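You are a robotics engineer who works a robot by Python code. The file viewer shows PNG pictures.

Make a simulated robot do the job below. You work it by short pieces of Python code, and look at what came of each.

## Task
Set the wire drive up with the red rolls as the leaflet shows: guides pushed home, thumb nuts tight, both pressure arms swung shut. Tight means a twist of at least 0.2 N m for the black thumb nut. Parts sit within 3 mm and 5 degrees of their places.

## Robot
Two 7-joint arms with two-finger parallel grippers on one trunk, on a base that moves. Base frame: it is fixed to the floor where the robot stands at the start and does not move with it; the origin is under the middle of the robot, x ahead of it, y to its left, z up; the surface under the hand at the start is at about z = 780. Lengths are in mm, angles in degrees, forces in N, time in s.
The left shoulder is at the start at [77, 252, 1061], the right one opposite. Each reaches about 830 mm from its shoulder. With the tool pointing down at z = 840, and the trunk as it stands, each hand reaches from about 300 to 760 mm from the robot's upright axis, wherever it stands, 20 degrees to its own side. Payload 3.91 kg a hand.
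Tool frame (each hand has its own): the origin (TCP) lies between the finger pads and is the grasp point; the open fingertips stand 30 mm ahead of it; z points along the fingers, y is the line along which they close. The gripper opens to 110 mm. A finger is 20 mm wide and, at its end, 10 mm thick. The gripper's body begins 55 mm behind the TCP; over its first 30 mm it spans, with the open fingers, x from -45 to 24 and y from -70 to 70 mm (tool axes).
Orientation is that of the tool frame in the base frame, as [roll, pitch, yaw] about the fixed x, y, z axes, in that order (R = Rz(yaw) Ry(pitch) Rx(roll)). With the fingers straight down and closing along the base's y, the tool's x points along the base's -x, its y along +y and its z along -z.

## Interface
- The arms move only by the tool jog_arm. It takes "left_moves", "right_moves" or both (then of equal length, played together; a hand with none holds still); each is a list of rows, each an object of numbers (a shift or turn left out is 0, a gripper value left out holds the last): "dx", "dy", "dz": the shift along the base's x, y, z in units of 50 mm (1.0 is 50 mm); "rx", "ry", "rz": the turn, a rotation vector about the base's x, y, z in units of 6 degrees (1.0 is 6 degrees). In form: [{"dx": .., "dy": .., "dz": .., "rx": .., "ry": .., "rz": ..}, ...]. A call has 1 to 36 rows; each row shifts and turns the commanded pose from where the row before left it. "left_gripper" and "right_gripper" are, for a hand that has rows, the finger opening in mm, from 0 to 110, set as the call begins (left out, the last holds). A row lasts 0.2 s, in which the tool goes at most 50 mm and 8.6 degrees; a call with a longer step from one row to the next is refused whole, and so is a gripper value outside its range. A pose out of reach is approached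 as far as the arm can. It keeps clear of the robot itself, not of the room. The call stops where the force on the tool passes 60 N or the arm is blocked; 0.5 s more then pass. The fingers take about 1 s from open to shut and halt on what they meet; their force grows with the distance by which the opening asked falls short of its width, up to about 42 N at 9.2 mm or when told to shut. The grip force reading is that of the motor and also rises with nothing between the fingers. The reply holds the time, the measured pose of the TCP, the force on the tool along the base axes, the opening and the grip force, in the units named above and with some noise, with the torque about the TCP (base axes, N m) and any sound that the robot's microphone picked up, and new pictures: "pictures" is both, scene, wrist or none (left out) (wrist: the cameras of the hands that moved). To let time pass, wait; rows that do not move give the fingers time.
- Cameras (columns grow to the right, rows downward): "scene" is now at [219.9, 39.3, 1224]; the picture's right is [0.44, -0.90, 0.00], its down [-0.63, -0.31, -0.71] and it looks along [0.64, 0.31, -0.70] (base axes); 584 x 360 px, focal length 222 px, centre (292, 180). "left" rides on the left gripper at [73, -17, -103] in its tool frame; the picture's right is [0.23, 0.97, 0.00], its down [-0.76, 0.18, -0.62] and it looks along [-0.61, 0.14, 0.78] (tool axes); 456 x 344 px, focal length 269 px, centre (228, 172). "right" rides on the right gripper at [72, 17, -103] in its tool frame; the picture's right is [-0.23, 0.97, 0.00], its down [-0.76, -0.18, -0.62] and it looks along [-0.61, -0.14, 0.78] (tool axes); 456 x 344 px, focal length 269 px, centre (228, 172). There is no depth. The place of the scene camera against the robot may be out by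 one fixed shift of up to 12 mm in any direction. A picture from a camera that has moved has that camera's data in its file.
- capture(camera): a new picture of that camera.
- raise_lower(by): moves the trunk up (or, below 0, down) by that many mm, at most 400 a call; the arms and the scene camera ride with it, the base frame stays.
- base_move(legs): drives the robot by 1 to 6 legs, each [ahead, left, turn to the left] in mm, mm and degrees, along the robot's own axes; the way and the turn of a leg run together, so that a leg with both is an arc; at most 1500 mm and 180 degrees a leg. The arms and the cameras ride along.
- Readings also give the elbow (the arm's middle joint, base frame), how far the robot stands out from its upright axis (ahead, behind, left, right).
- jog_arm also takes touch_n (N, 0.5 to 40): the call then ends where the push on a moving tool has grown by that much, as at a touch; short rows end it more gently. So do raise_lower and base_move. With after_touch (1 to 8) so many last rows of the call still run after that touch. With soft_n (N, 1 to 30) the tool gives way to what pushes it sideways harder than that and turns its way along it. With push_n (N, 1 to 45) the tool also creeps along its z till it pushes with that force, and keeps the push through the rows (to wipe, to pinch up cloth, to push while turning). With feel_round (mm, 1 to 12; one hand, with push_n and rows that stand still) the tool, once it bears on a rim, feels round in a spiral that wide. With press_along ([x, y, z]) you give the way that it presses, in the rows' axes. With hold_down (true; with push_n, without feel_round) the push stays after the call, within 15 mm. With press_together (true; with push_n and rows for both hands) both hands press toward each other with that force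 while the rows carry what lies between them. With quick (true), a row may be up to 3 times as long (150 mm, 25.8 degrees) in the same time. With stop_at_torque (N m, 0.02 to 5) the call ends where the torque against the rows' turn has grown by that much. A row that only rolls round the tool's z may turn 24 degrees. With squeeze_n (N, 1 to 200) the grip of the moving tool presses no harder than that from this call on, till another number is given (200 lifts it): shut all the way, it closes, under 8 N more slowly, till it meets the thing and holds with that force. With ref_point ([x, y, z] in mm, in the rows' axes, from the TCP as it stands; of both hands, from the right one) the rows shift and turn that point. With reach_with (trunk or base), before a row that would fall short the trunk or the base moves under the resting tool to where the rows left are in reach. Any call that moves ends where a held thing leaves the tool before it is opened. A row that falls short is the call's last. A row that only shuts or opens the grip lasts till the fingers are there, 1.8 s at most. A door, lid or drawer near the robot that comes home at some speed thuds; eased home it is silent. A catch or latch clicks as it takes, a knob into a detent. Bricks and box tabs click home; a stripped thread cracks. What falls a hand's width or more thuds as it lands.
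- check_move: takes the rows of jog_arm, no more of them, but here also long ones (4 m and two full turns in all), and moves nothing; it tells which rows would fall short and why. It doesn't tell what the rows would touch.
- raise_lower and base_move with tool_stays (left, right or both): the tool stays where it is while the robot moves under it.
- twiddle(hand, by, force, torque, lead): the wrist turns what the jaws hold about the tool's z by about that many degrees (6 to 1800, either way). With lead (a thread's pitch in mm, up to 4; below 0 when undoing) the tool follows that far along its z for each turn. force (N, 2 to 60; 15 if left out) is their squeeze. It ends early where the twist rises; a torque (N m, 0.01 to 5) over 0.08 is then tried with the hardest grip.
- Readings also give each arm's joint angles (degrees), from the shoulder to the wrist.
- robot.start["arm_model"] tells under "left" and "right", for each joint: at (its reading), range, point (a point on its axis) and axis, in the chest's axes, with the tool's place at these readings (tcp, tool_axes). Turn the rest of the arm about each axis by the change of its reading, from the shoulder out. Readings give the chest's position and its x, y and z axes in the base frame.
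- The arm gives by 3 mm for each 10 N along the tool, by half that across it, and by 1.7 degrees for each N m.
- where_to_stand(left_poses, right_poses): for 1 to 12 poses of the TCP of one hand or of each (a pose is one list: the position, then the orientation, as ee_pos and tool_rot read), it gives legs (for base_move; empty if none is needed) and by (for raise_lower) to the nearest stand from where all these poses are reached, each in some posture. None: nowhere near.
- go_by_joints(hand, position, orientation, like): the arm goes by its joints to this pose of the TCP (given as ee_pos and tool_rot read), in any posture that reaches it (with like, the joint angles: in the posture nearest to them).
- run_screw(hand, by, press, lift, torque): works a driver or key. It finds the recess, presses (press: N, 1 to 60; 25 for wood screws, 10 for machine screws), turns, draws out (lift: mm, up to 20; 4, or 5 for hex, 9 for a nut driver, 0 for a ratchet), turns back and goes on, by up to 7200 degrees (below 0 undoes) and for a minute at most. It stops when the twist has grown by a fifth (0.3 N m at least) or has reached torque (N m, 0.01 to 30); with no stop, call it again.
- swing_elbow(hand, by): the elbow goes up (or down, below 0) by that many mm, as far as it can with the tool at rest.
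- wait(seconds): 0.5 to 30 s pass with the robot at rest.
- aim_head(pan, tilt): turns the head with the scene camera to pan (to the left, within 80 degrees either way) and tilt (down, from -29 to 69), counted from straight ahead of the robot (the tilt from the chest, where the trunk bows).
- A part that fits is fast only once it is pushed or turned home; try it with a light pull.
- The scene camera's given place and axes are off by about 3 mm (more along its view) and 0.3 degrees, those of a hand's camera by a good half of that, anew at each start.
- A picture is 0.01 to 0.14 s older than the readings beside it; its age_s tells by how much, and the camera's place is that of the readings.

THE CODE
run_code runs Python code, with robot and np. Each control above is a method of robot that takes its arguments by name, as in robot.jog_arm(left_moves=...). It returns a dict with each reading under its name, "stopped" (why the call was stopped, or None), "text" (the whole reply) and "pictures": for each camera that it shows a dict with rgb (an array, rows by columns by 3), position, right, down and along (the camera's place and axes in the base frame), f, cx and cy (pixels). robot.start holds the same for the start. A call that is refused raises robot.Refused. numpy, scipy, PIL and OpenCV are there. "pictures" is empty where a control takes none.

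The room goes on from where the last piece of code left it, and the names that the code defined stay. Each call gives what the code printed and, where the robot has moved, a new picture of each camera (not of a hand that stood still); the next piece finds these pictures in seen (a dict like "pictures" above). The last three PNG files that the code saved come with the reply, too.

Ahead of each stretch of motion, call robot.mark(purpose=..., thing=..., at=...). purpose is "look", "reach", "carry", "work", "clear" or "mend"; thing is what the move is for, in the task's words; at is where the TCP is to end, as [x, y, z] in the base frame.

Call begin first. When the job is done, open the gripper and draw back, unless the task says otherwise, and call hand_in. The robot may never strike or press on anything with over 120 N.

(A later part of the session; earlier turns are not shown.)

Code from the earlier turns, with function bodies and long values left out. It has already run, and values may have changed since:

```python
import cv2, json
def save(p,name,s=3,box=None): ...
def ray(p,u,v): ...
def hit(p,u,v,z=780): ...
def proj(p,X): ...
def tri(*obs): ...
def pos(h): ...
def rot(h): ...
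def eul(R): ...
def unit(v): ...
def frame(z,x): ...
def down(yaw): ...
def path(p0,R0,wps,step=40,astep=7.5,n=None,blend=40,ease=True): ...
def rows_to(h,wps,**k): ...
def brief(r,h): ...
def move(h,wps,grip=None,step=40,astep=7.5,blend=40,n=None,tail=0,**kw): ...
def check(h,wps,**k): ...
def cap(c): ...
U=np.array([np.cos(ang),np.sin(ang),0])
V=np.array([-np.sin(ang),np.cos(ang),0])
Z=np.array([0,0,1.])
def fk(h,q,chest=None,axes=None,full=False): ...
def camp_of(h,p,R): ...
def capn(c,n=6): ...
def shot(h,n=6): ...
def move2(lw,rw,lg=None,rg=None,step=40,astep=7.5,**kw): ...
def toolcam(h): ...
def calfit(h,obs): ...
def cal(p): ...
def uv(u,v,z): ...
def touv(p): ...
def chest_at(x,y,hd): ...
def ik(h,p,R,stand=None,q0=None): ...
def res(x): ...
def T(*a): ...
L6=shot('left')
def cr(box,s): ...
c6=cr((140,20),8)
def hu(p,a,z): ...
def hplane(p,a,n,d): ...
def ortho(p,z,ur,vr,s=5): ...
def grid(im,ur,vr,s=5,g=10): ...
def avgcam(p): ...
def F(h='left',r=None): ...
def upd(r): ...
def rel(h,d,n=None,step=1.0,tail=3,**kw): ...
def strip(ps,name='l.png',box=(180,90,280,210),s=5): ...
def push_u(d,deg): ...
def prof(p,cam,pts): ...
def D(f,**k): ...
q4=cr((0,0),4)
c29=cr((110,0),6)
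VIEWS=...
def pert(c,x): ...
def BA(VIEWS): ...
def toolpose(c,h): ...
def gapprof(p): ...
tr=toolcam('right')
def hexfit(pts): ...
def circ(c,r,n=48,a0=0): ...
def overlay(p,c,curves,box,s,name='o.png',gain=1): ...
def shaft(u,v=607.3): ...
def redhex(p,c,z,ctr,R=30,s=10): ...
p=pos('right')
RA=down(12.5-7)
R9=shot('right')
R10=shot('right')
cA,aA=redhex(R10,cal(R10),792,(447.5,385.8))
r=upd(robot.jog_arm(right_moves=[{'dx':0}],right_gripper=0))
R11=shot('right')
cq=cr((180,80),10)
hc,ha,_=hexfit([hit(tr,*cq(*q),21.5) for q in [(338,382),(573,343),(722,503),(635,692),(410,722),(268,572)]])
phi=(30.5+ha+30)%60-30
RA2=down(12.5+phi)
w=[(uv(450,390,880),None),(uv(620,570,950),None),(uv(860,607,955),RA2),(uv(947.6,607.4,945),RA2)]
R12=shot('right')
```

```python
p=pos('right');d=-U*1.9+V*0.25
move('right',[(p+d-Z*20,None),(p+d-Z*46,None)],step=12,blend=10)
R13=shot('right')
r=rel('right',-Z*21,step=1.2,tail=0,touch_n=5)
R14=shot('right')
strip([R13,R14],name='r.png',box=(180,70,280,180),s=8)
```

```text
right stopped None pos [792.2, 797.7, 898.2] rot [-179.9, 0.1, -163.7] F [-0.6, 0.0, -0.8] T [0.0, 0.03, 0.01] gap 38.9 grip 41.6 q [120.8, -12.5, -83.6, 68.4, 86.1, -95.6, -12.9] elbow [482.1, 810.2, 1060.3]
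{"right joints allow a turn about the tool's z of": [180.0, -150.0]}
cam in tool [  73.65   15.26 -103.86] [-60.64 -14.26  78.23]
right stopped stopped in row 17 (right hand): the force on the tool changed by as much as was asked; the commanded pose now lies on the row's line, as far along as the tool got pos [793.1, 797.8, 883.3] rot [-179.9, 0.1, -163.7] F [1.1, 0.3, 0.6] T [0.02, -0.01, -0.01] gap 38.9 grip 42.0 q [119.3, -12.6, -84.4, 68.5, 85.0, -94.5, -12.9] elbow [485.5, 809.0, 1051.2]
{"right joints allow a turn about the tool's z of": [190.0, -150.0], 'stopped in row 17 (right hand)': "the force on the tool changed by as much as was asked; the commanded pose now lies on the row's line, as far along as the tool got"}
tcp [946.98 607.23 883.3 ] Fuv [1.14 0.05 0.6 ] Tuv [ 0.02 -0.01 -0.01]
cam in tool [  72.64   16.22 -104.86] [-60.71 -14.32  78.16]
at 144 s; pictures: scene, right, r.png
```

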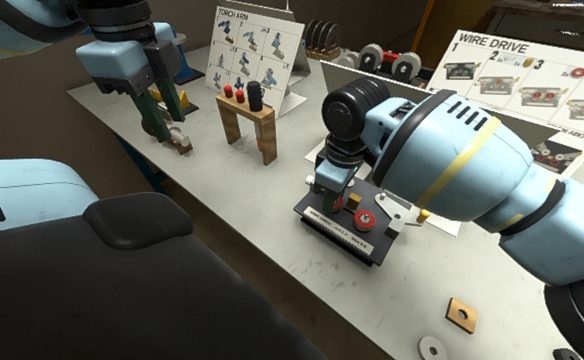

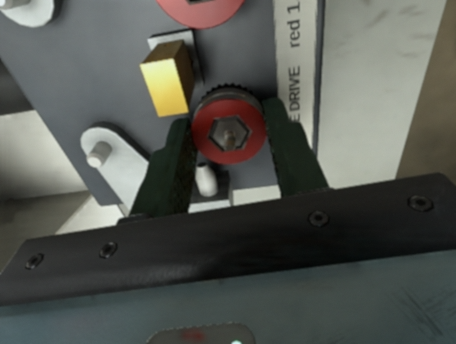

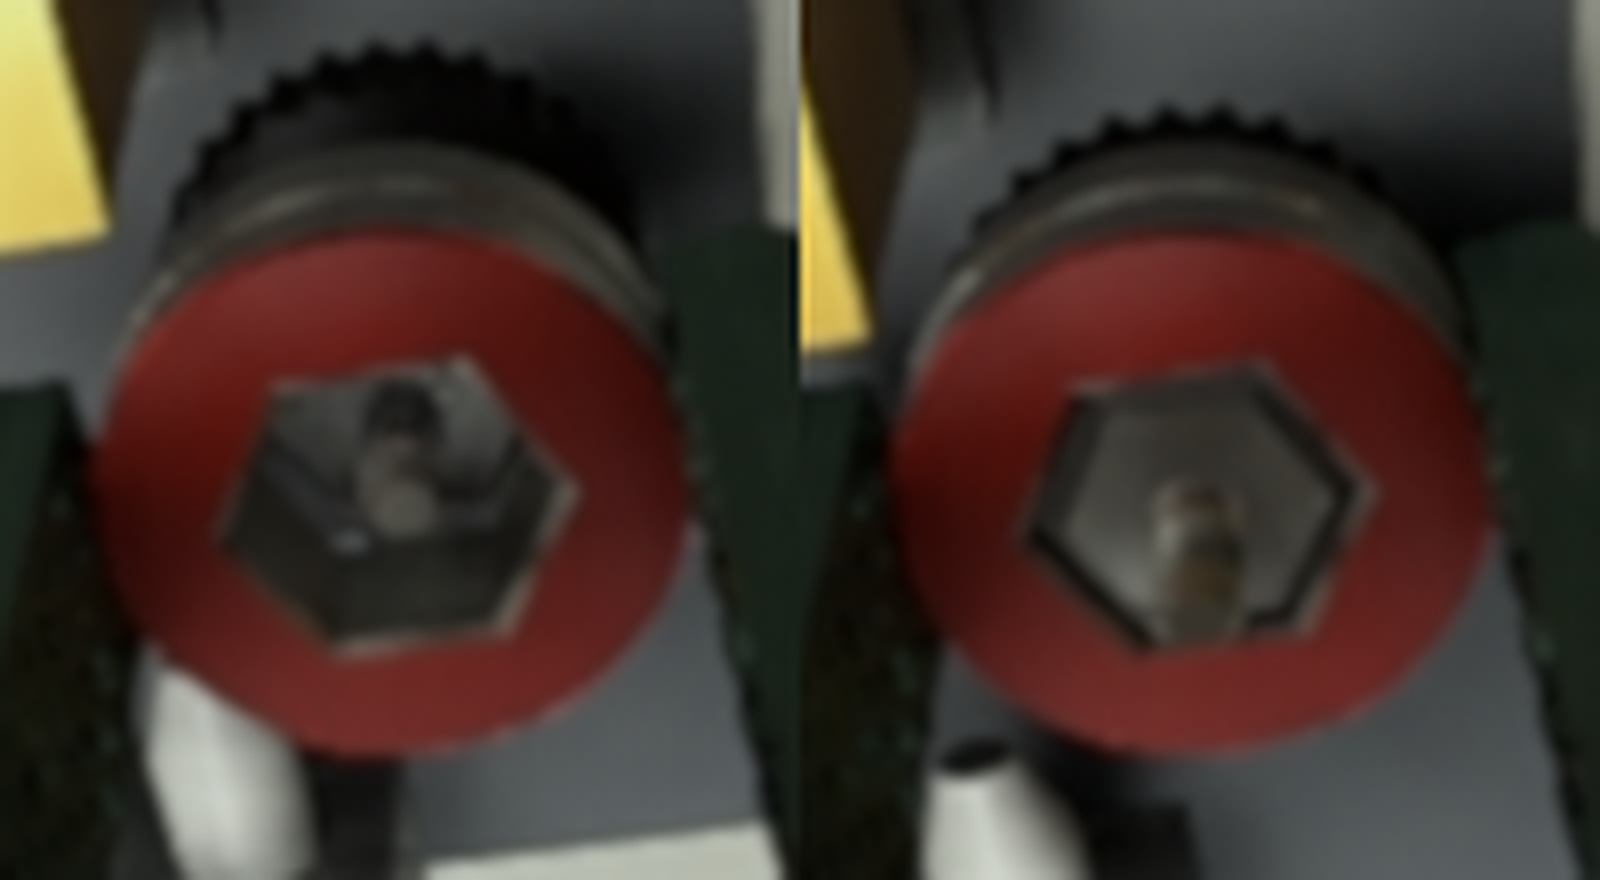

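```python
def hx(c,a,x):
    o_,d_=ray(c,*a);return (o_+d_*(x-o_[0])/d_[0]).round(1)
print([hx(tr,q4(*q),10) for q in [(1192,375),(1245,362),(1275,377),(1322,455),(1378,457),(1440,555),(1550,700)]])
print([hx(tr,q4(*q),10) for q in [(630,497),(585,503),(555,535),(523,615),(472,638),(420,745),(345,885)]])
C6=avgcam(L6);print('nut',hu(C6,c6(166,326),795),hu(C6,c6(10,300),795),hu(C6,c6(322,345),795),hu(C6,c6(180,484),795))
robot.mark(purpose="clear",thing="red roll",at=uv(947,607,935).tolist())
p=pos('right')
r=upd(robot.jog_arm(right_moves=[{'dx':0}]*2+rows_to('right',[(p+Z*48,None)],step=20),right_gripper=47));brief(r,'right')
R15=shot('right');save(R15,'r0.png',4,(0,0,456,240))
robot.mark(purpose="reach",thing="black thumb nut",at=uv(519,588,815).tolist())
RN=down(12.5-50)
w=[(uv(925,607,950),None),(uv(700,600,945),None),(uv(519,588,870),RN)]
w=[(uv(925,607,950),None),(uv(700,600,945),down(12.5-25)),(uv(519,588,870),RN)]
check('right',w)
move('right',w,grip=42,blend=25,tail=1);F('right')
R16=shot('right');save(R16,'r.png',8,(130,30,310,180))
```

```text
[array([10. , 38.5, 28.7]), array([10. , 45.2, 29.2]), array([10. , 47.4, 23.2]), array([10. , 47. ,  2.3]), array([10. , 51.9, -0.5]), array([ 10. ,  51.1, -19.7]), array([ 10. ,  51.3, -40.6])]
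[array([ 10. , -38.2,  28.6]), array([ 10. , -45.2,  29.8]), array([ 10. , -47.5,  22. ]), array([ 10. , -46.2,   2.7]), array([ 10. , -51.9,  -0.2]), array([ 10. , -51.1, -19.6]), array([ 10. , -51. , -38.7])]
nut [517.9 589.  795. ] [517.1 601.8 795. ] [519.3 576.  795. ] [504.7 586.8 795. ]
right stopped None pos [792.7, 799.0, 932.0] rot [-179.9, 0.1, -163.7] F [0.9, 0.0, -1.3] T [0.02, -0.01, 0.01] gap 46.9 grip 0.0 q [123.2, -13.1, -80.4, 67.4, 87.3, -98.8, -13.1] elbow [484.3, 810.8, 1073.4]
{"right joints allow a turn about the tool's z of": [180.0, -150.0]}
cam in tool [  72.95   15.16 -104.65] [-60.76 -14.14  78.16]
every row is in reach
right stopped None pos [379.0, 685.3, 870.3] rot [179.9, -0.1, 142.8] F [0.1, 0.8, -0.1] T [0.02, -0.01, -0.01] gap 42.0 grip 0.1 q [116.2, 55.8, -83.0, 109.9, 87.6, -93.0, 13.9] elbow [108.6, 833.9, 1047.9]
{"right joints allow a turn about the tool's z of": [150.0, -180.0]}
tcp [518.34 587.03 870.3 ] Fuv [ 0.27  0.76 -0.1 ] Tuv [ 0.02 -0.01 -0.01]
cam in tool [  71.54   16.45 -103.25] [-60.76 -14.29  78.13]
at 149 s; pictures: scene, right, r0.png, r.png
```

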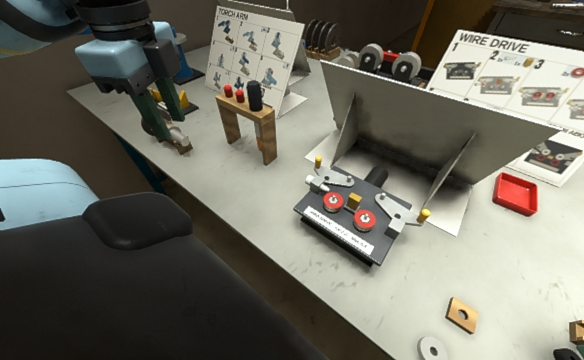

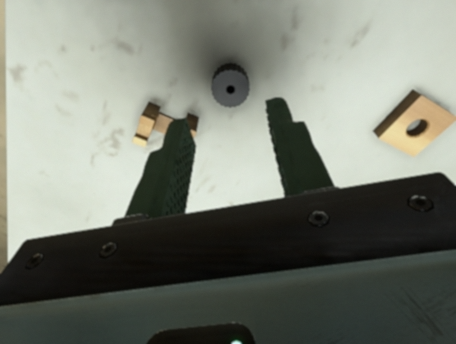

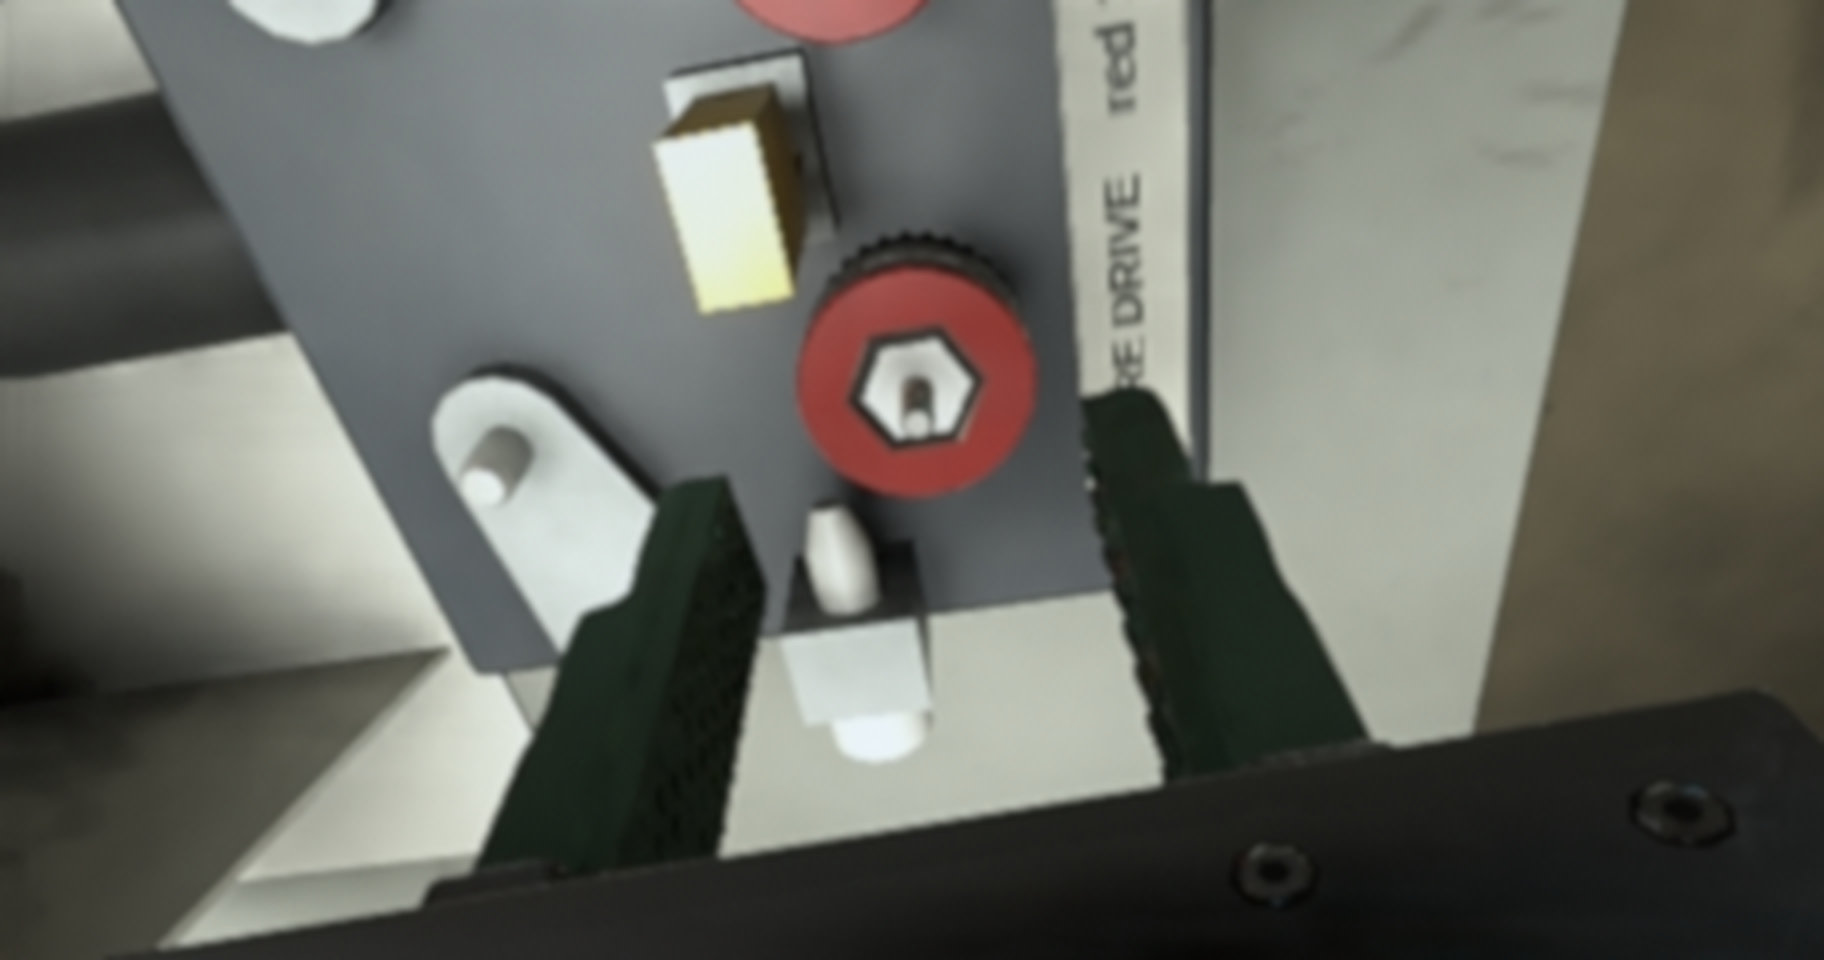

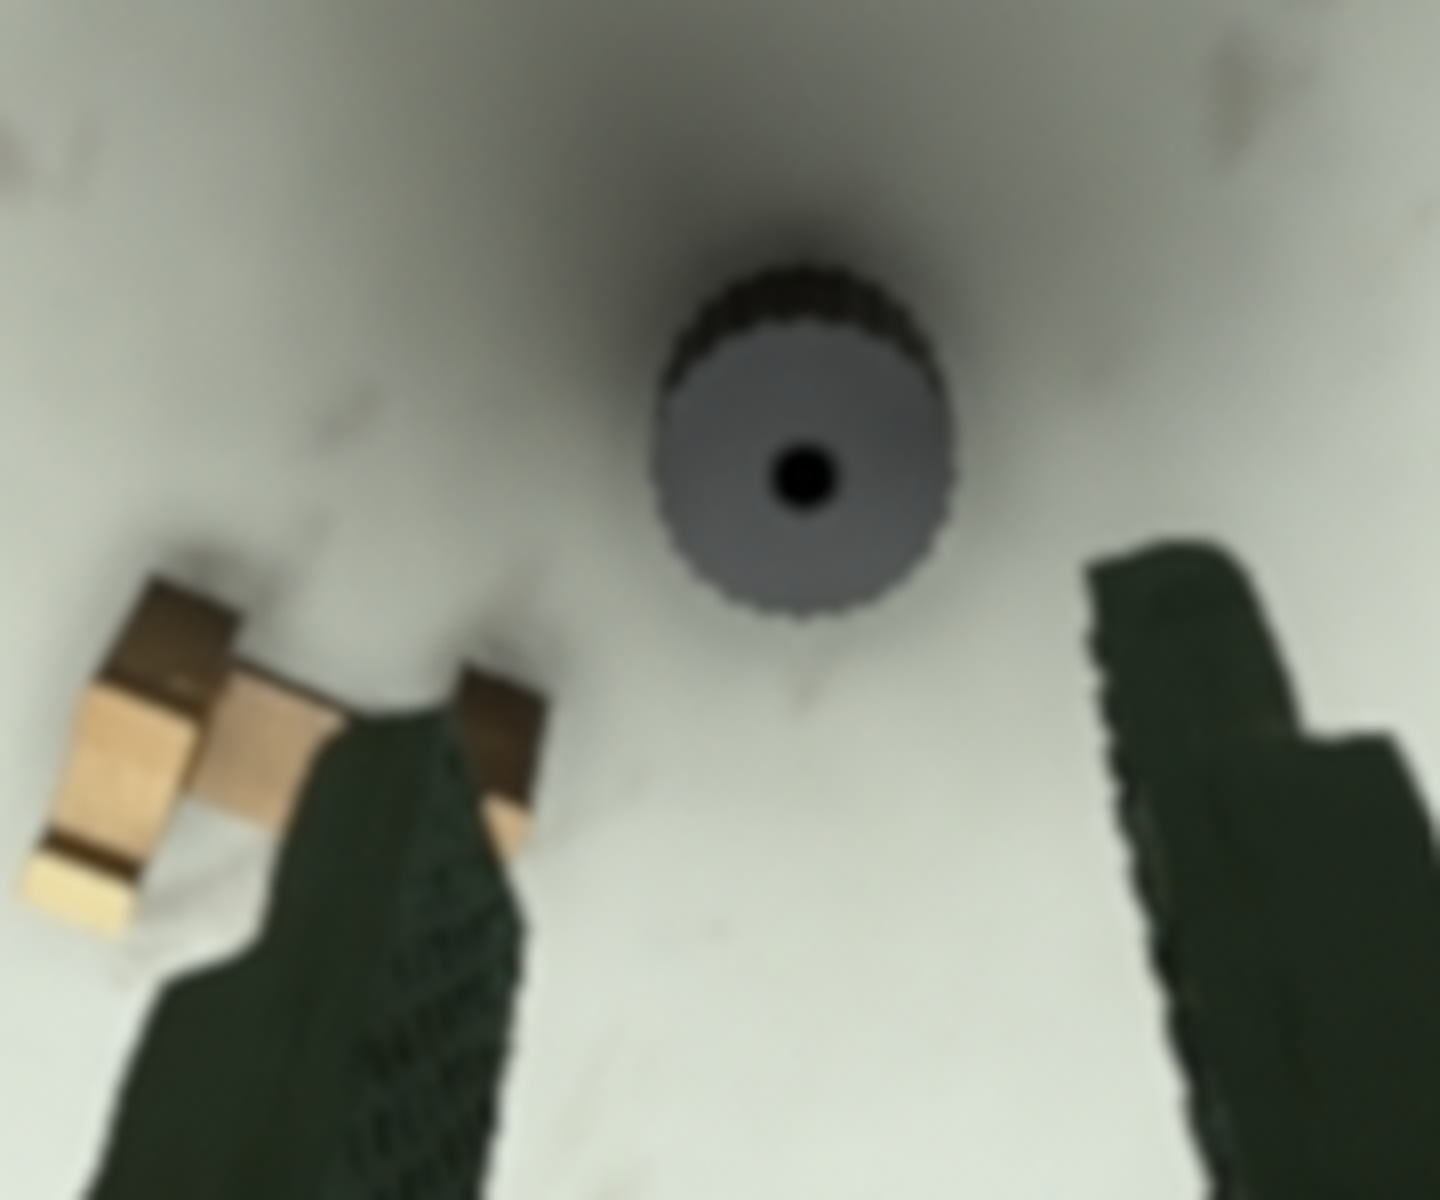

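```python
c16=cr((130,30),8);C=cal(R16)
print(T((C,*c16(804,477)),(avgcam(L6),*c6(166,326))))
for z in (794,796): print(hu(C,c16(804,477),z),hu(C,c16(650,470),z),hu(C,c16(958,470),z),hu(C,c16(804,318),z),hu(C,c16(804,262),780))
t=hit(C,*c16(804,477),795.5)
move('right',[([t[0],t[1],814.3],None)],step=18)
r=upd(robot.jog_arm(right_moves=[{'dx':0}],right_gripper=0));brief(r,'right');F('right')
R17=shot('right')
def tcirc(c,r,n=48): 
    t=np.linspace(0,2*np.pi,n+1);return np.array(c)+r*np.column_stack([np.cos(t),np.sin(t),0*t])
overlay(R17,tr,[tcirc([0,0,18.5],13),tcirc([0,0,18.5],3),tcirc([0,0,34.3],13)],(190,90,270,170),12,'r.png',2.2);
```

```text
(array([518.1, 589.3, 794.6]), array([0.4, 0.4]))
[518.4 589.4 794. ] [506.4 583.9 794. ] [529.9 596.  794. ] [512.2 601.3 794. ] [512.2 601.6 780. ]
[518.1 590.1 796. ] [506.1 584.6 796. ] [529.4 596.6 796. ] [511.9 601.8 796. ] [512.2 601.6 780. ]
right stopped None pos [380.0, 687.1, 815.2] rot [179.9, -0.1, 142.8] F [0.2, 0.2, -1.0] T [-0.01, 0.01, -0.06] gap 42.0 grip 0.0 q [110.2, 55.6, -85.0, 109.4, 82.1, -87.6, 13.7] elbow [111.3, 834.4, 1021.6]
{"right joints allow a turn about the tool's z of": [160.0, -180.0]}
right stopped None pos [380.1, 687.1, 815.2] rot [179.9, -0.1, 142.8] F [1.4, -0.1, -0.2] T [0.01, 0.0, 0.03] gap 23.2 grip 41.5 q [110.2, 55.6, -85.0, 109.4, 82.1, -87.6, 13.8] elbow [111.3, 834.4, 1021.6]
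{'left_mean force': [0.27, 0.08, 0.12], 'right_mean force': [0.31, -0.29, 0.02], "right joints allow a turn about the tool's z of": [160.0, -180.0]}
tcp [519.81 588.54 815.2 ] Fuv [ 0.24 -0.35  0.02] Tuv [ 0.01 -0.    0.03]
cam in tool [  72.16   17.11 -104.44] [-60.67 -14.34  78.19]
at 151 s; pictures: scene, right, r.png
```

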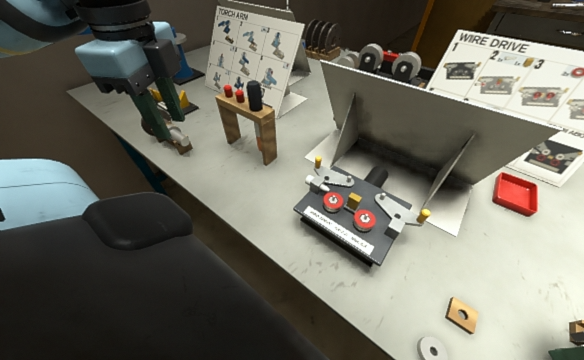

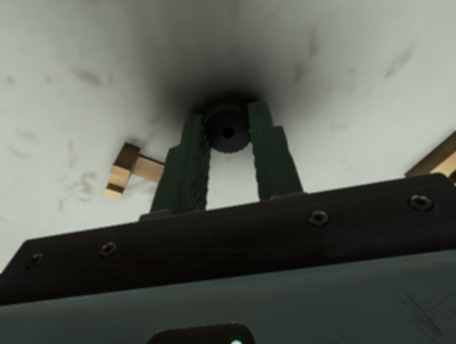

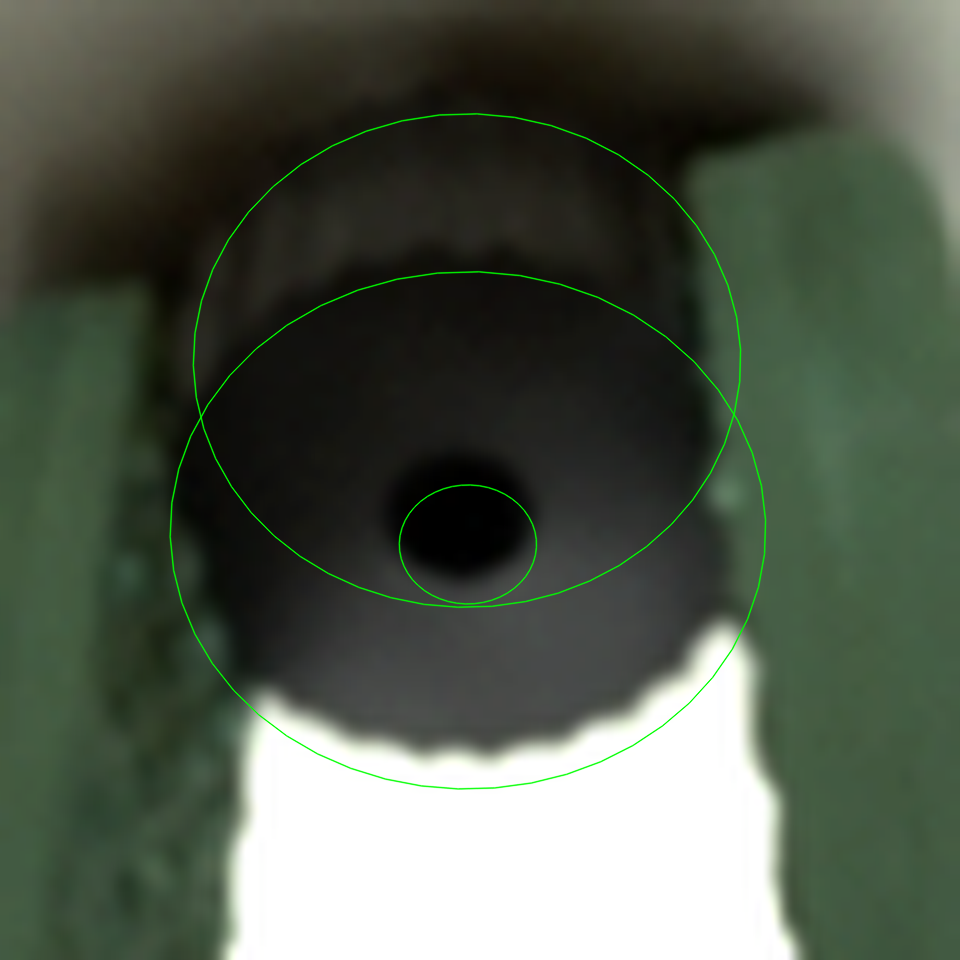

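```python
print(hit(tr,228.4,132.75,21))
robot.mark(purpose="carry",thing="black thumb nut",at=uv(875.8,607.3,910).tolist())
RS=down(12.5+100)
w=[(uv(520,590,885),down(12.5-35)),(uv(700,605,965),down(12.5+35)),(uv(875.8,607.3,960),RS)]
check('right',w+[(uv(875.8,607.3,900),RS)])
move('right',w,blend=25,tail=1,astep=8.3);F('right')
R18=shot('right');save(R18,'r.png',4,(0,0,456,240))
def roll(u,v=607.3): return [circ(uv(u,v,861.4),20),circ(uv(u,v,861.4),12.1,6,30),circ(uv(u,v,875.5),2.5)]
overlay(R18,cal(R18),roll(875.8),(180,35,280,175),8,'o.png',1.4);
```

```text
[ 0.21 -0.36 21.  ]
every row is in reach
right stopped None pos [720.7, 783.4, 959.1] rot [-179.8, -0.1, -67.4] F [-0.4, 0.7, -0.5] T [0.03, -0.02, 0.01] gap 23.4 grip 42.0 q [125.4, -0.2, -79.4, 82.7, 92.0, -100.7, -106.3] elbow [417.1, 781.3, 1087.2]
{"right joints allow a turn about the tool's z of": [280.0, -60.0]}
tcp [873.18 608.84 959.1 ] Fuv [-0.24  0.77 -0.5 ] Tuv [ 0.02 -0.03  0.01]
cam in tool [  73.79   16.41 -104.43] [-60.67 -14.21  78.21]
at 156 s; pictures: scene, right, r.png, o.png
```

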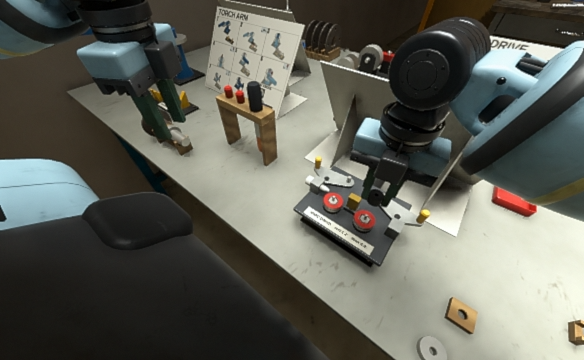

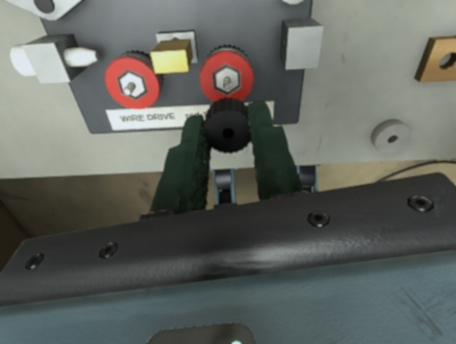

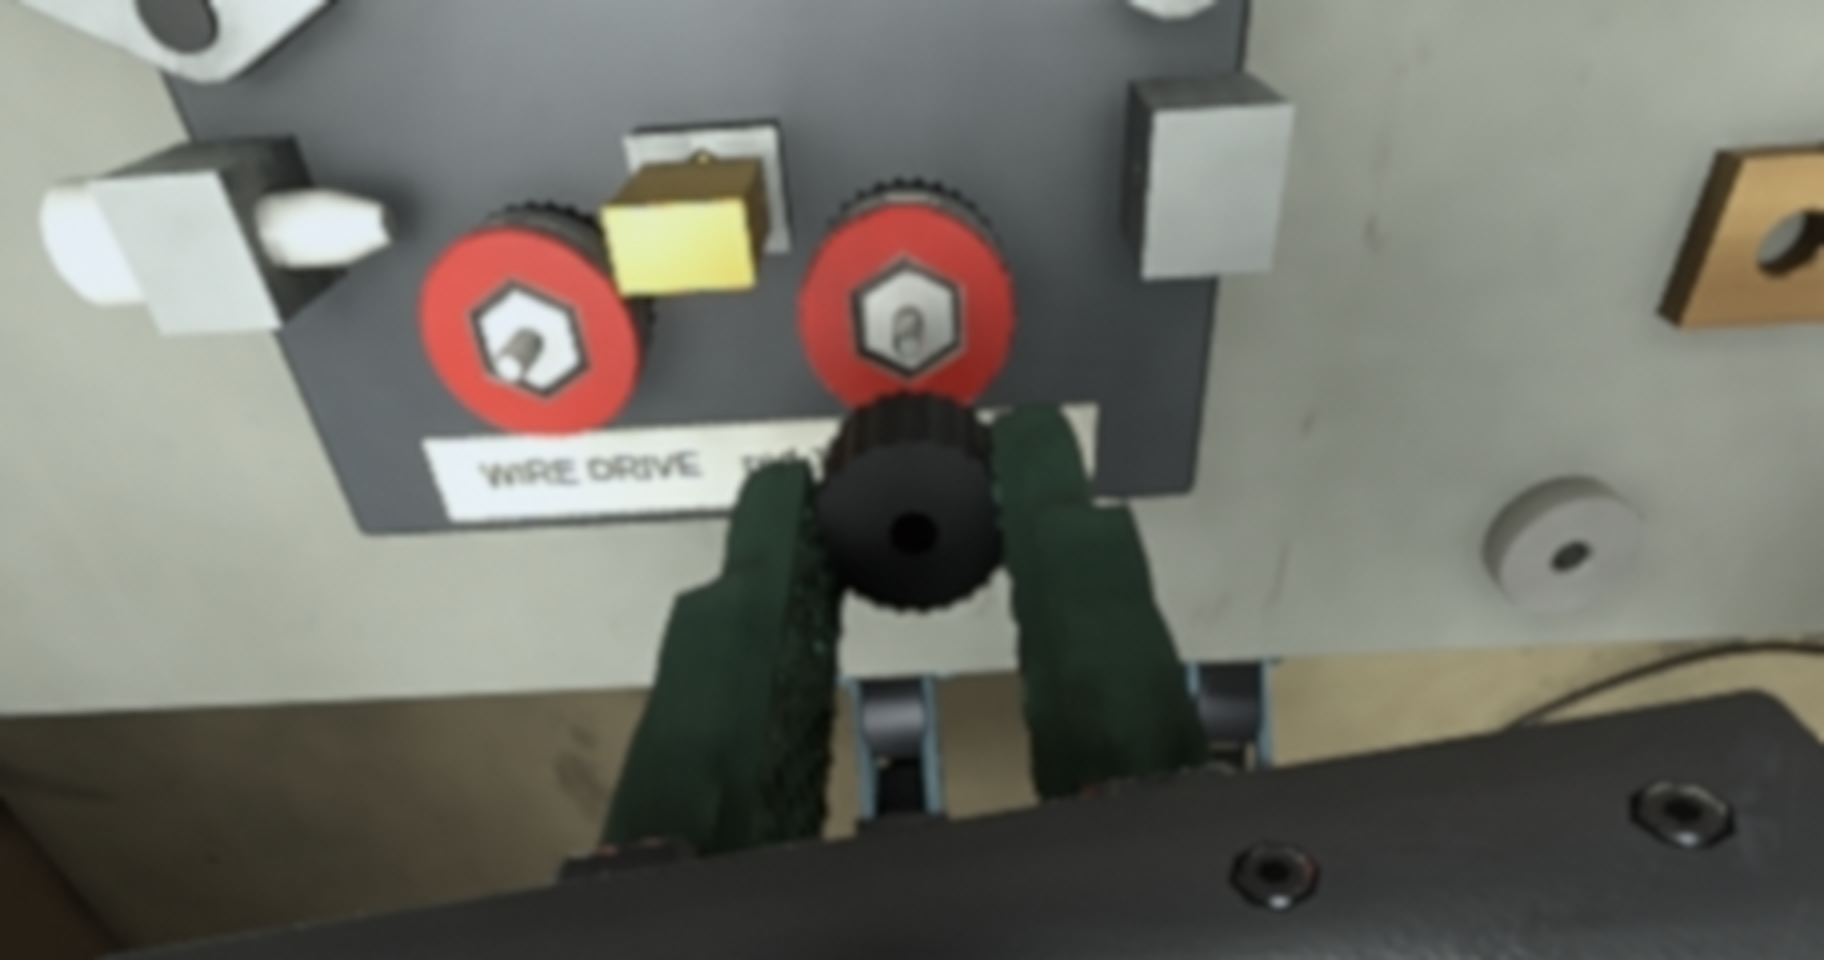

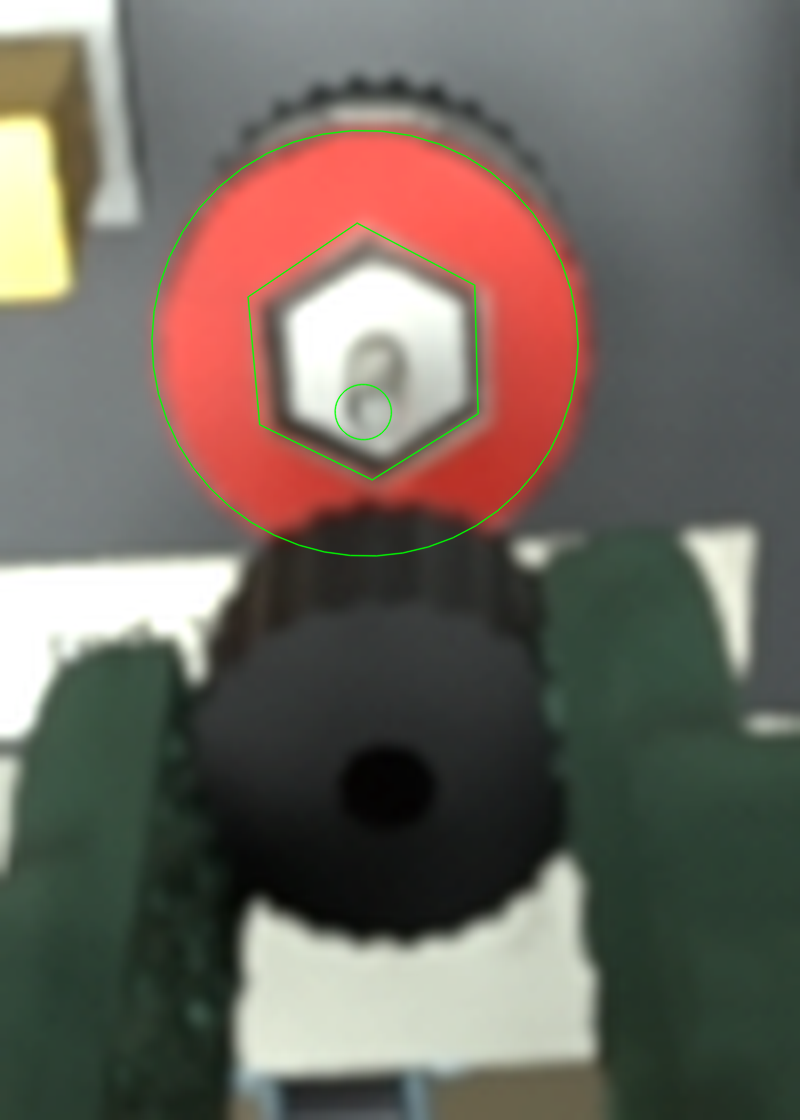

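```python
VIEWS.append((R18,D(q4,labI_hi=(422,439),labO_hi=(450,521),labI_low=(1098,403),outD=(1154,110),outC=(1293,103),outB=(1270,270),outA=(1142,279),inletC=(91,180),stud1=(508,369),stud2=(907,346),sockC=(777,126))))
VIEWS[2][1].update(D(q4,stud2=(922,247)));VIEWS[1][1].update(D(c29,stud1=(615,255)));VIEWS[0][1].update(D(q4,stud1=(873,200)))
VIEWS.insert(len(VIEWS)-1,(R9,D(q4,labO_hi=(1489,494),labI_hi=(1405,564),labI_low=(835,40),outB=(529,172),outA=(664,270),outC=(450,310),foot2=(274,487),piv2=(517,421),knob2=(175,441),stud2=(908,420))))
VIEWS.insert(len(VIEWS)-1,(R15,D(q4,stud1=(916,421),pin1=(482,488),foot1=(448,651),inletC=(803,724),sockC=(663,79),sockD=(800,55),lab_r=(1122,110))))
M,cams=BA(VIEWS)
for n in('stud1','stud2','pin1','pin2','piv1','piv2','knob2','labI_hi'):print(n,touv(M[n]).round(1))
tp,tR=toolpose(cams[-1],'right');print(touv(tp),eul(tR))
nut=hit(tr,180+388/8,35+787/8,21);print(nut)
off=tR.apply(nut+[0,0,14]);d=M['stud2']-(tp+off);print(touv(d))
```

```text
rms 0.7257432824615287
[[-0.27 -0.47 -0.02  0.04  0.   -0.1 ]
 [-0.56 -0.21  0.32 -0.05 -0.04  0.03]
 [ 0.51 -0.68  0.28 -0.1   0.06  0.21]
 [ 0.15  0.44  0.51  0.03 -0.09 -0.03]
 [ 0.63 -0.7  -0.58  0.1  -0.01  0.02]
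 [ 0.    0.16 -0.22  0.16  0.11  0.03]
 [-0.42  0.23  0.54 -0.07  0.03 -0.02]
 [-0.13  0.68 -0.11 -0.01 -0.07 -0.02]
 [-0.63  0.26  0.11 -0.02  0.03 -0.04]
 [ 0.43 -0.4  -0.53 -0.05  0.07  0.11]
 [ 0.27  0.61 -0.32  0.09 -0.1  -0.01]]
stud1 [947.4 607.4 875.4]
stud2 [875.6 607.2 875.2]
pin1 [952.3 528.5 863.7]
pin2 [871.5 527.6 862.4]
piv1 [996.5 553.7 851.6]
piv2 [827.6 552.1 850.1]
knob2 [788.7 533.8 880.9]
labI_hi [987.2 636.7 839.5]
[873.9  608.53 958.78] [-179.69709280063915, -0.05734469767944252, -67.45495729502092]
[-0.17 -0.4  21.  ]
[  1.13  -1.56 -48.57]
at 156 s; pictures: none, as the robot has not moved
```

```python
p=pos('right');dd=U*1.25-V*1.5
move('right',[(p+dd-Z*20,None),(p+dd-Z*44,None)],step=12,blend=10)
R19=shot('right');F('right')
def hole_in_tool(p,tcam,z,ctr=(0,0),R=26):
    s=10;g=np.arange(-R,R,1/s);xx,yy=np.meshgrid(g+ctr[0],g+ctr[1],indexing='ij')
    q=proj(tcam,np.stack([xx,yy,0*xx+z],-1)).astype(np.float32)-0.5
    return cv2.remap(p['rgb'],q[...,0],q[...,1],cv2.INTER_CUBIC)
zt=914.8-861.4
overlay(R19,tr,[tcirc([nut[0],nut[1],zt],20),tcirc([nut[0],nut[1],21],3)],(180,55,280,165),10,'o.png',1.8);
```

```text
right stopped None pos [724.1, 782.2, 914.8] rot [-179.8, -0.1, -67.4] F [-0.2, -0.5, -0.1] T [0.02, 0.02, 0.02] gap 23.4 grip 42.3 q [122.7, 0.2, -83.2, 83.8, 89.7, -96.7, -106.1] elbow [414.6, 780.1, 1068.7]
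{"right joints allow a turn about the tool's z of": [280.0, -60.0]}
cam in tool [  72.5    17.17 -104.73] [-60.57 -14.43  78.26]
tcp [876.24 606.93 914.8 ] Fuv [-0.3  -0.44 -0.1 ] Tuv [0.02 0.02 0.02]
at 157 s; pictures: scene, right, o.png
```

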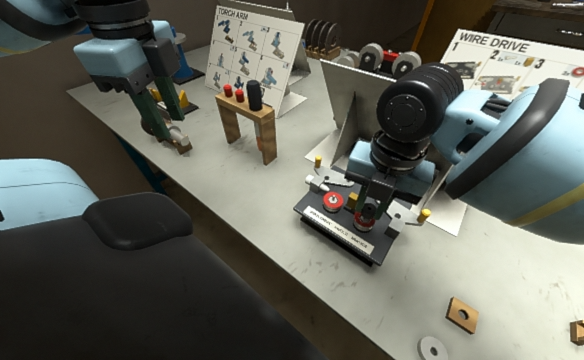

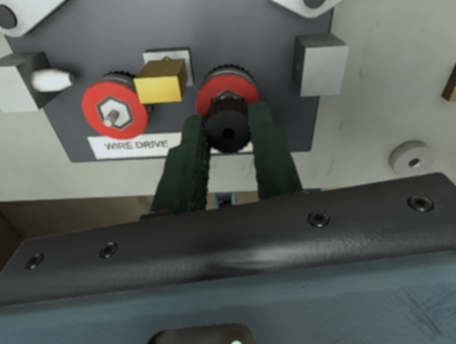

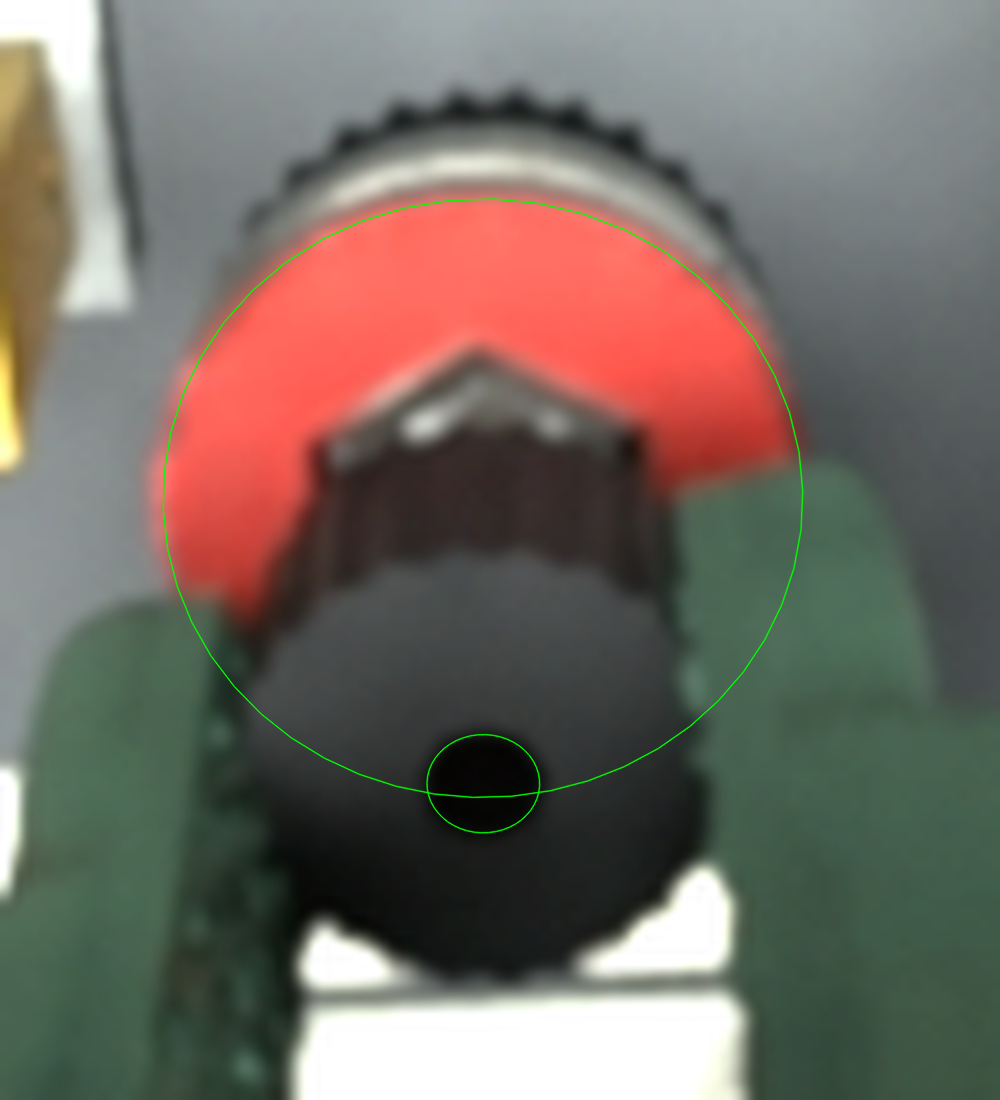

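```python
r=rel('right',-Z*19,step=0.8,tail=0,touch_n=4)
R20=shot('right')
overlay(R20,tr,[tcirc([nut[0],nut[1],pos('right')[2]-861.4],20)],(180,55,280,165),10,'o.png',2.2);
```

```text
right stopped stopped in row 9 (right hand): the force on the tool changed by as much as was asked; the commanded pose now lies on the row's line, as far along as the tool got pos [723.1, 782.6, 909.8] rot [-179.8, 0.0, -67.5] F [0.0, 1.0, 0.6] T [0.02, 0.0, -0.04] gap 23.4 grip 42.3 q [122.2, 0.4, -83.3, 83.9, 89.3, -96.4, -106.1] elbow [416.3, 776.7, 1067.5]
{"right joints allow a turn about the tool's z of": [280.0, -60.0], 'stopped in row 9 (right hand)': "the force on the tool changed by as much as was asked; the commanded pose now lies on the row's line, as far along as the tool got"}
tcp [875.35 607.54 909.8 ] Fuv [0.22 0.98 0.6 ] Tuv [ 0.02 -0.   -0.04]
cam in tool [  73.25   17.2  -104.96] [-60.57 -13.97  78.34]
at 160 s; pictures: scene, right, o.png
```

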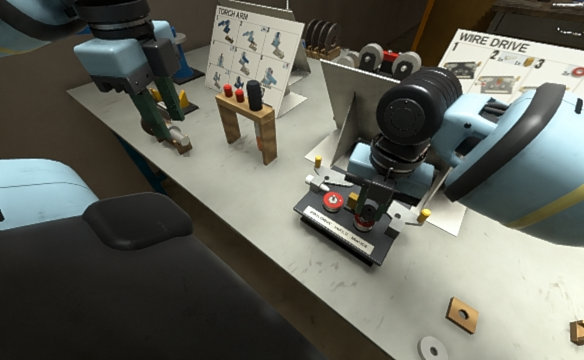

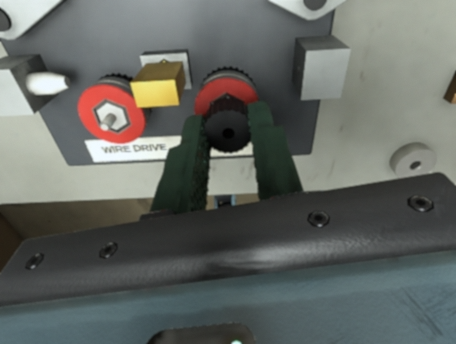

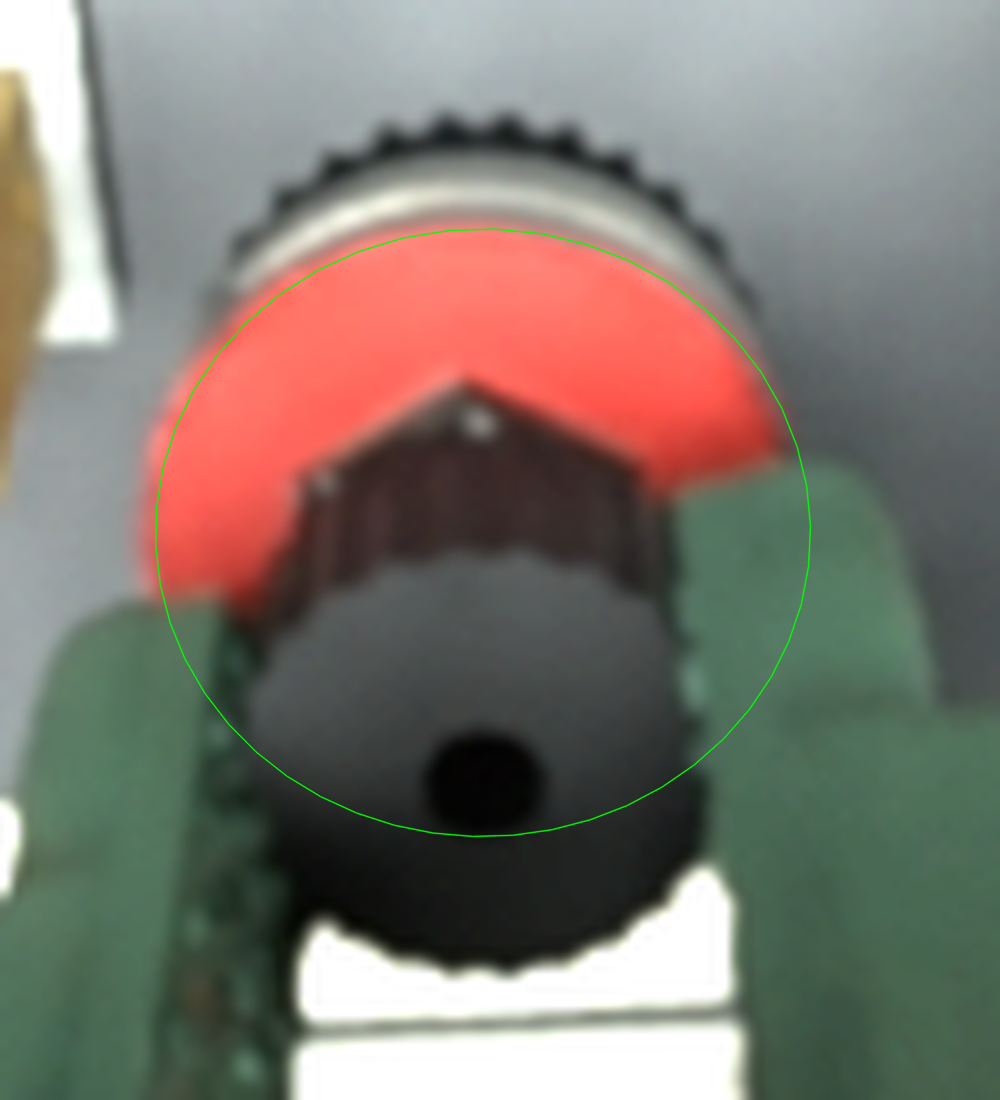

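```python
robot.mark(purpose="work",thing="black thumb nut",at=uv(875.7,607.2,896.5).tolist())
def turnrows(deg,per=23,d=(0,0,0)):
    n=int(np.ceil(abs(deg)/per))+1;w=np.ones(n);w[0]=w[-1]=.5;w/=w.sum()
    return [dict(rz=float(-deg*k/6),dx=float(d[0]*k/50),dy=float(d[1]*k/50),dz=float(d[2]*k/50)) for k in w]
rows=[dict(dx=U[0]*.5/50,dy=U[1]*.5/50),{'dx':0}]+turnrows(260,18)
r=upd(robot.jog_arm(right_moves=rows+[{'dx':0}]*2,push_n=4,stop_at_torque=0.15));brief(r,'right');F('right')
R21=shot('right')
overlay(R21,tr,[tcirc([nut[0],nut[1],pos('right')[2]-861.4],20)],(180,55,280,165),10,'o.png',2.2);
```

```text
right stopped None pos [723.6, 780.4, 902.0] rot [179.9, 0.2, 32.2] F [0.5, -0.4, 5.0] T [0.01, -0.03, 0.01] gap 23.3 grip 42.2 q [110.0, -2.4, -70.0, 83.9, 74.8, -108.6, 152.1] elbow [427.5, 787.0, 996.9]
{'left_mean force': [-0.2, -0.36, 0.06], 'right_mean force': [0.2, 0.8, 3.56], "right joints allow a turn about the tool's z of": [20.0, -320.0]}
tcp [875.36 605.29 902.  ] Fuv [0.37 0.74 3.56] Tuv [ 0.   -0.03  0.01]
cam in tool [  73.32   16.8  -103.73] [-60.54 -14.29  78.3 ]
at 164 s; pictures: scene, right, o.png
```

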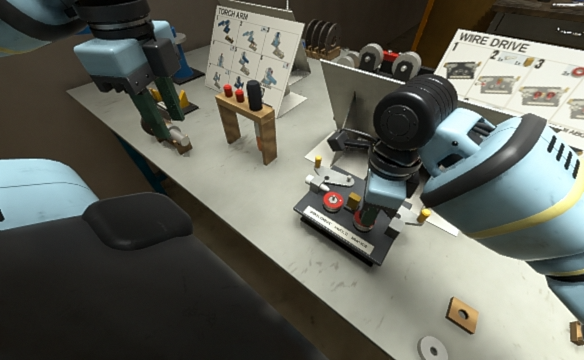

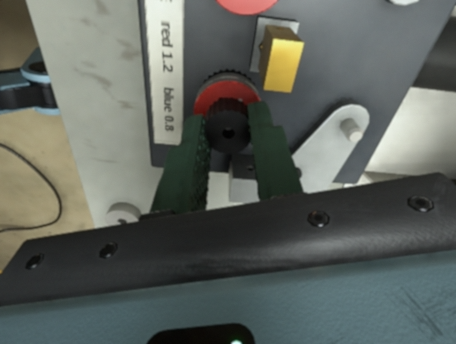

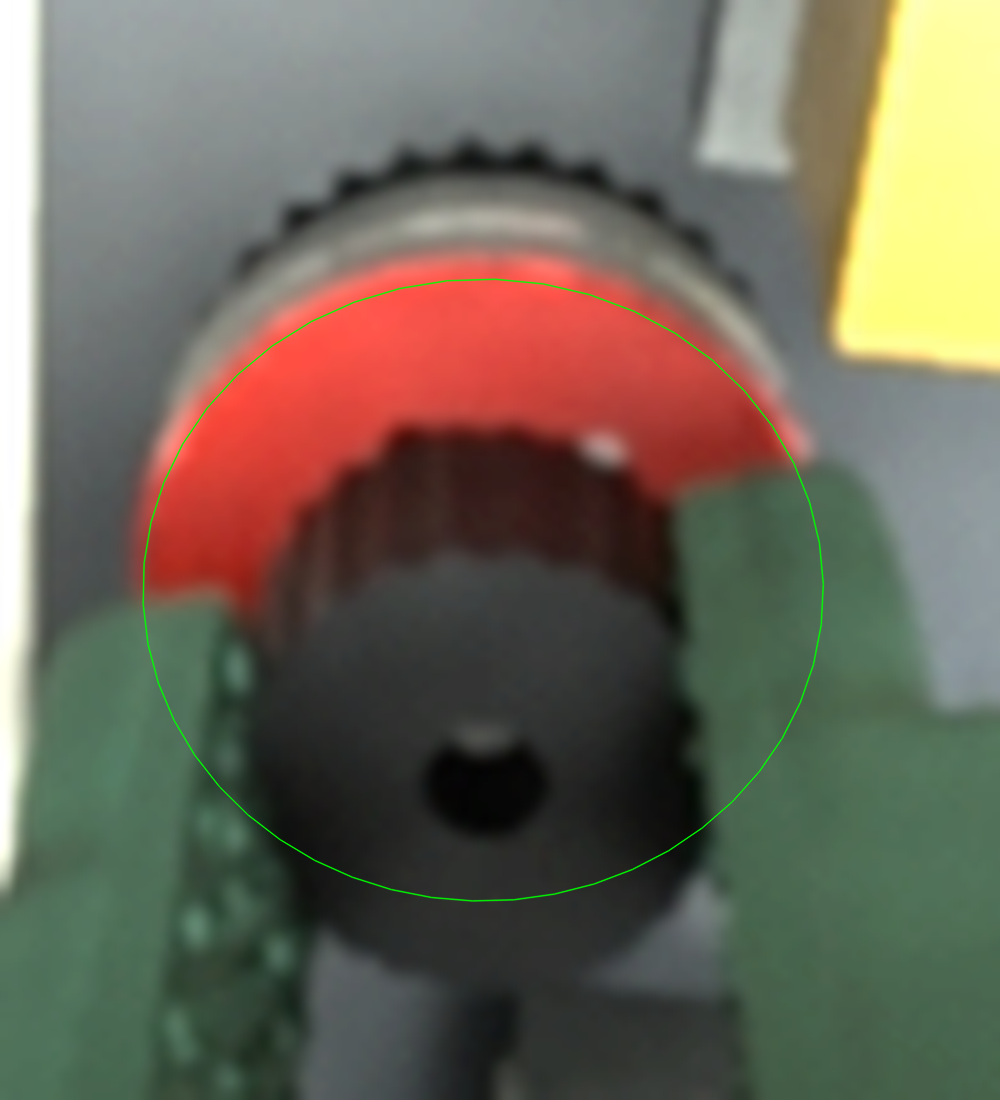

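```python
def stroke(h,back,fwd,dz,gap=29.5,tq=0.12,per=23.5):
    r=upd(robot.jog_arm(**{h+'_moves':[{'dx':0}]+turnrows(-back,23.5),h+'_gripper':gap}))
    print('back',r['stopped'],touv(pos(h)),r[h+'_contact_force'],r[h+'_finger_gap'],r[h+'_joint angles'],r.get('heard'))
    if r['stopped']: return r
    r=upd(robot.jog_arm(**{h+'_moves':[{'dx':0}]*2+turnrows(fwd,per,(0,0,-dz))+[{'dx':0}]*3,h+'_gripper':0},stop_at_torque=tq))
    print('fwd',r['stopped'],r[h+'_finger_gap'],r[h+'_joint angles'],r[h+'_elbow'],r.get('heard'));F(h)
    return r
r=stroke('right',290,290,0.3)
R22=shot('right')
strip([R21,R22],name='r.png',box=(180,60,280,170),s=8)
```

```text
back None [874.11 607.51 900.7 ] [0.0, 0.3, 0.4] 29.3 [120.3, 0.2, -82.7, 83.8, 87.3, -97.2, -136.8] None
fwd None 24.5 [117.2, -0.4, -79.1, 83.8, 83.8, -100.3, 153.6] [420.2, 780.4, 1036.7] None
tcp [876.96 606.98 900.7 ] Fuv [2.33 2.24 0.07] Tuv [ 0.02 -0.    0.  ]
cam in tool [  71.76   17.23 -103.63] [-60.83 -13.95  78.13]
at 172 s; pictures: scene, r.png
```

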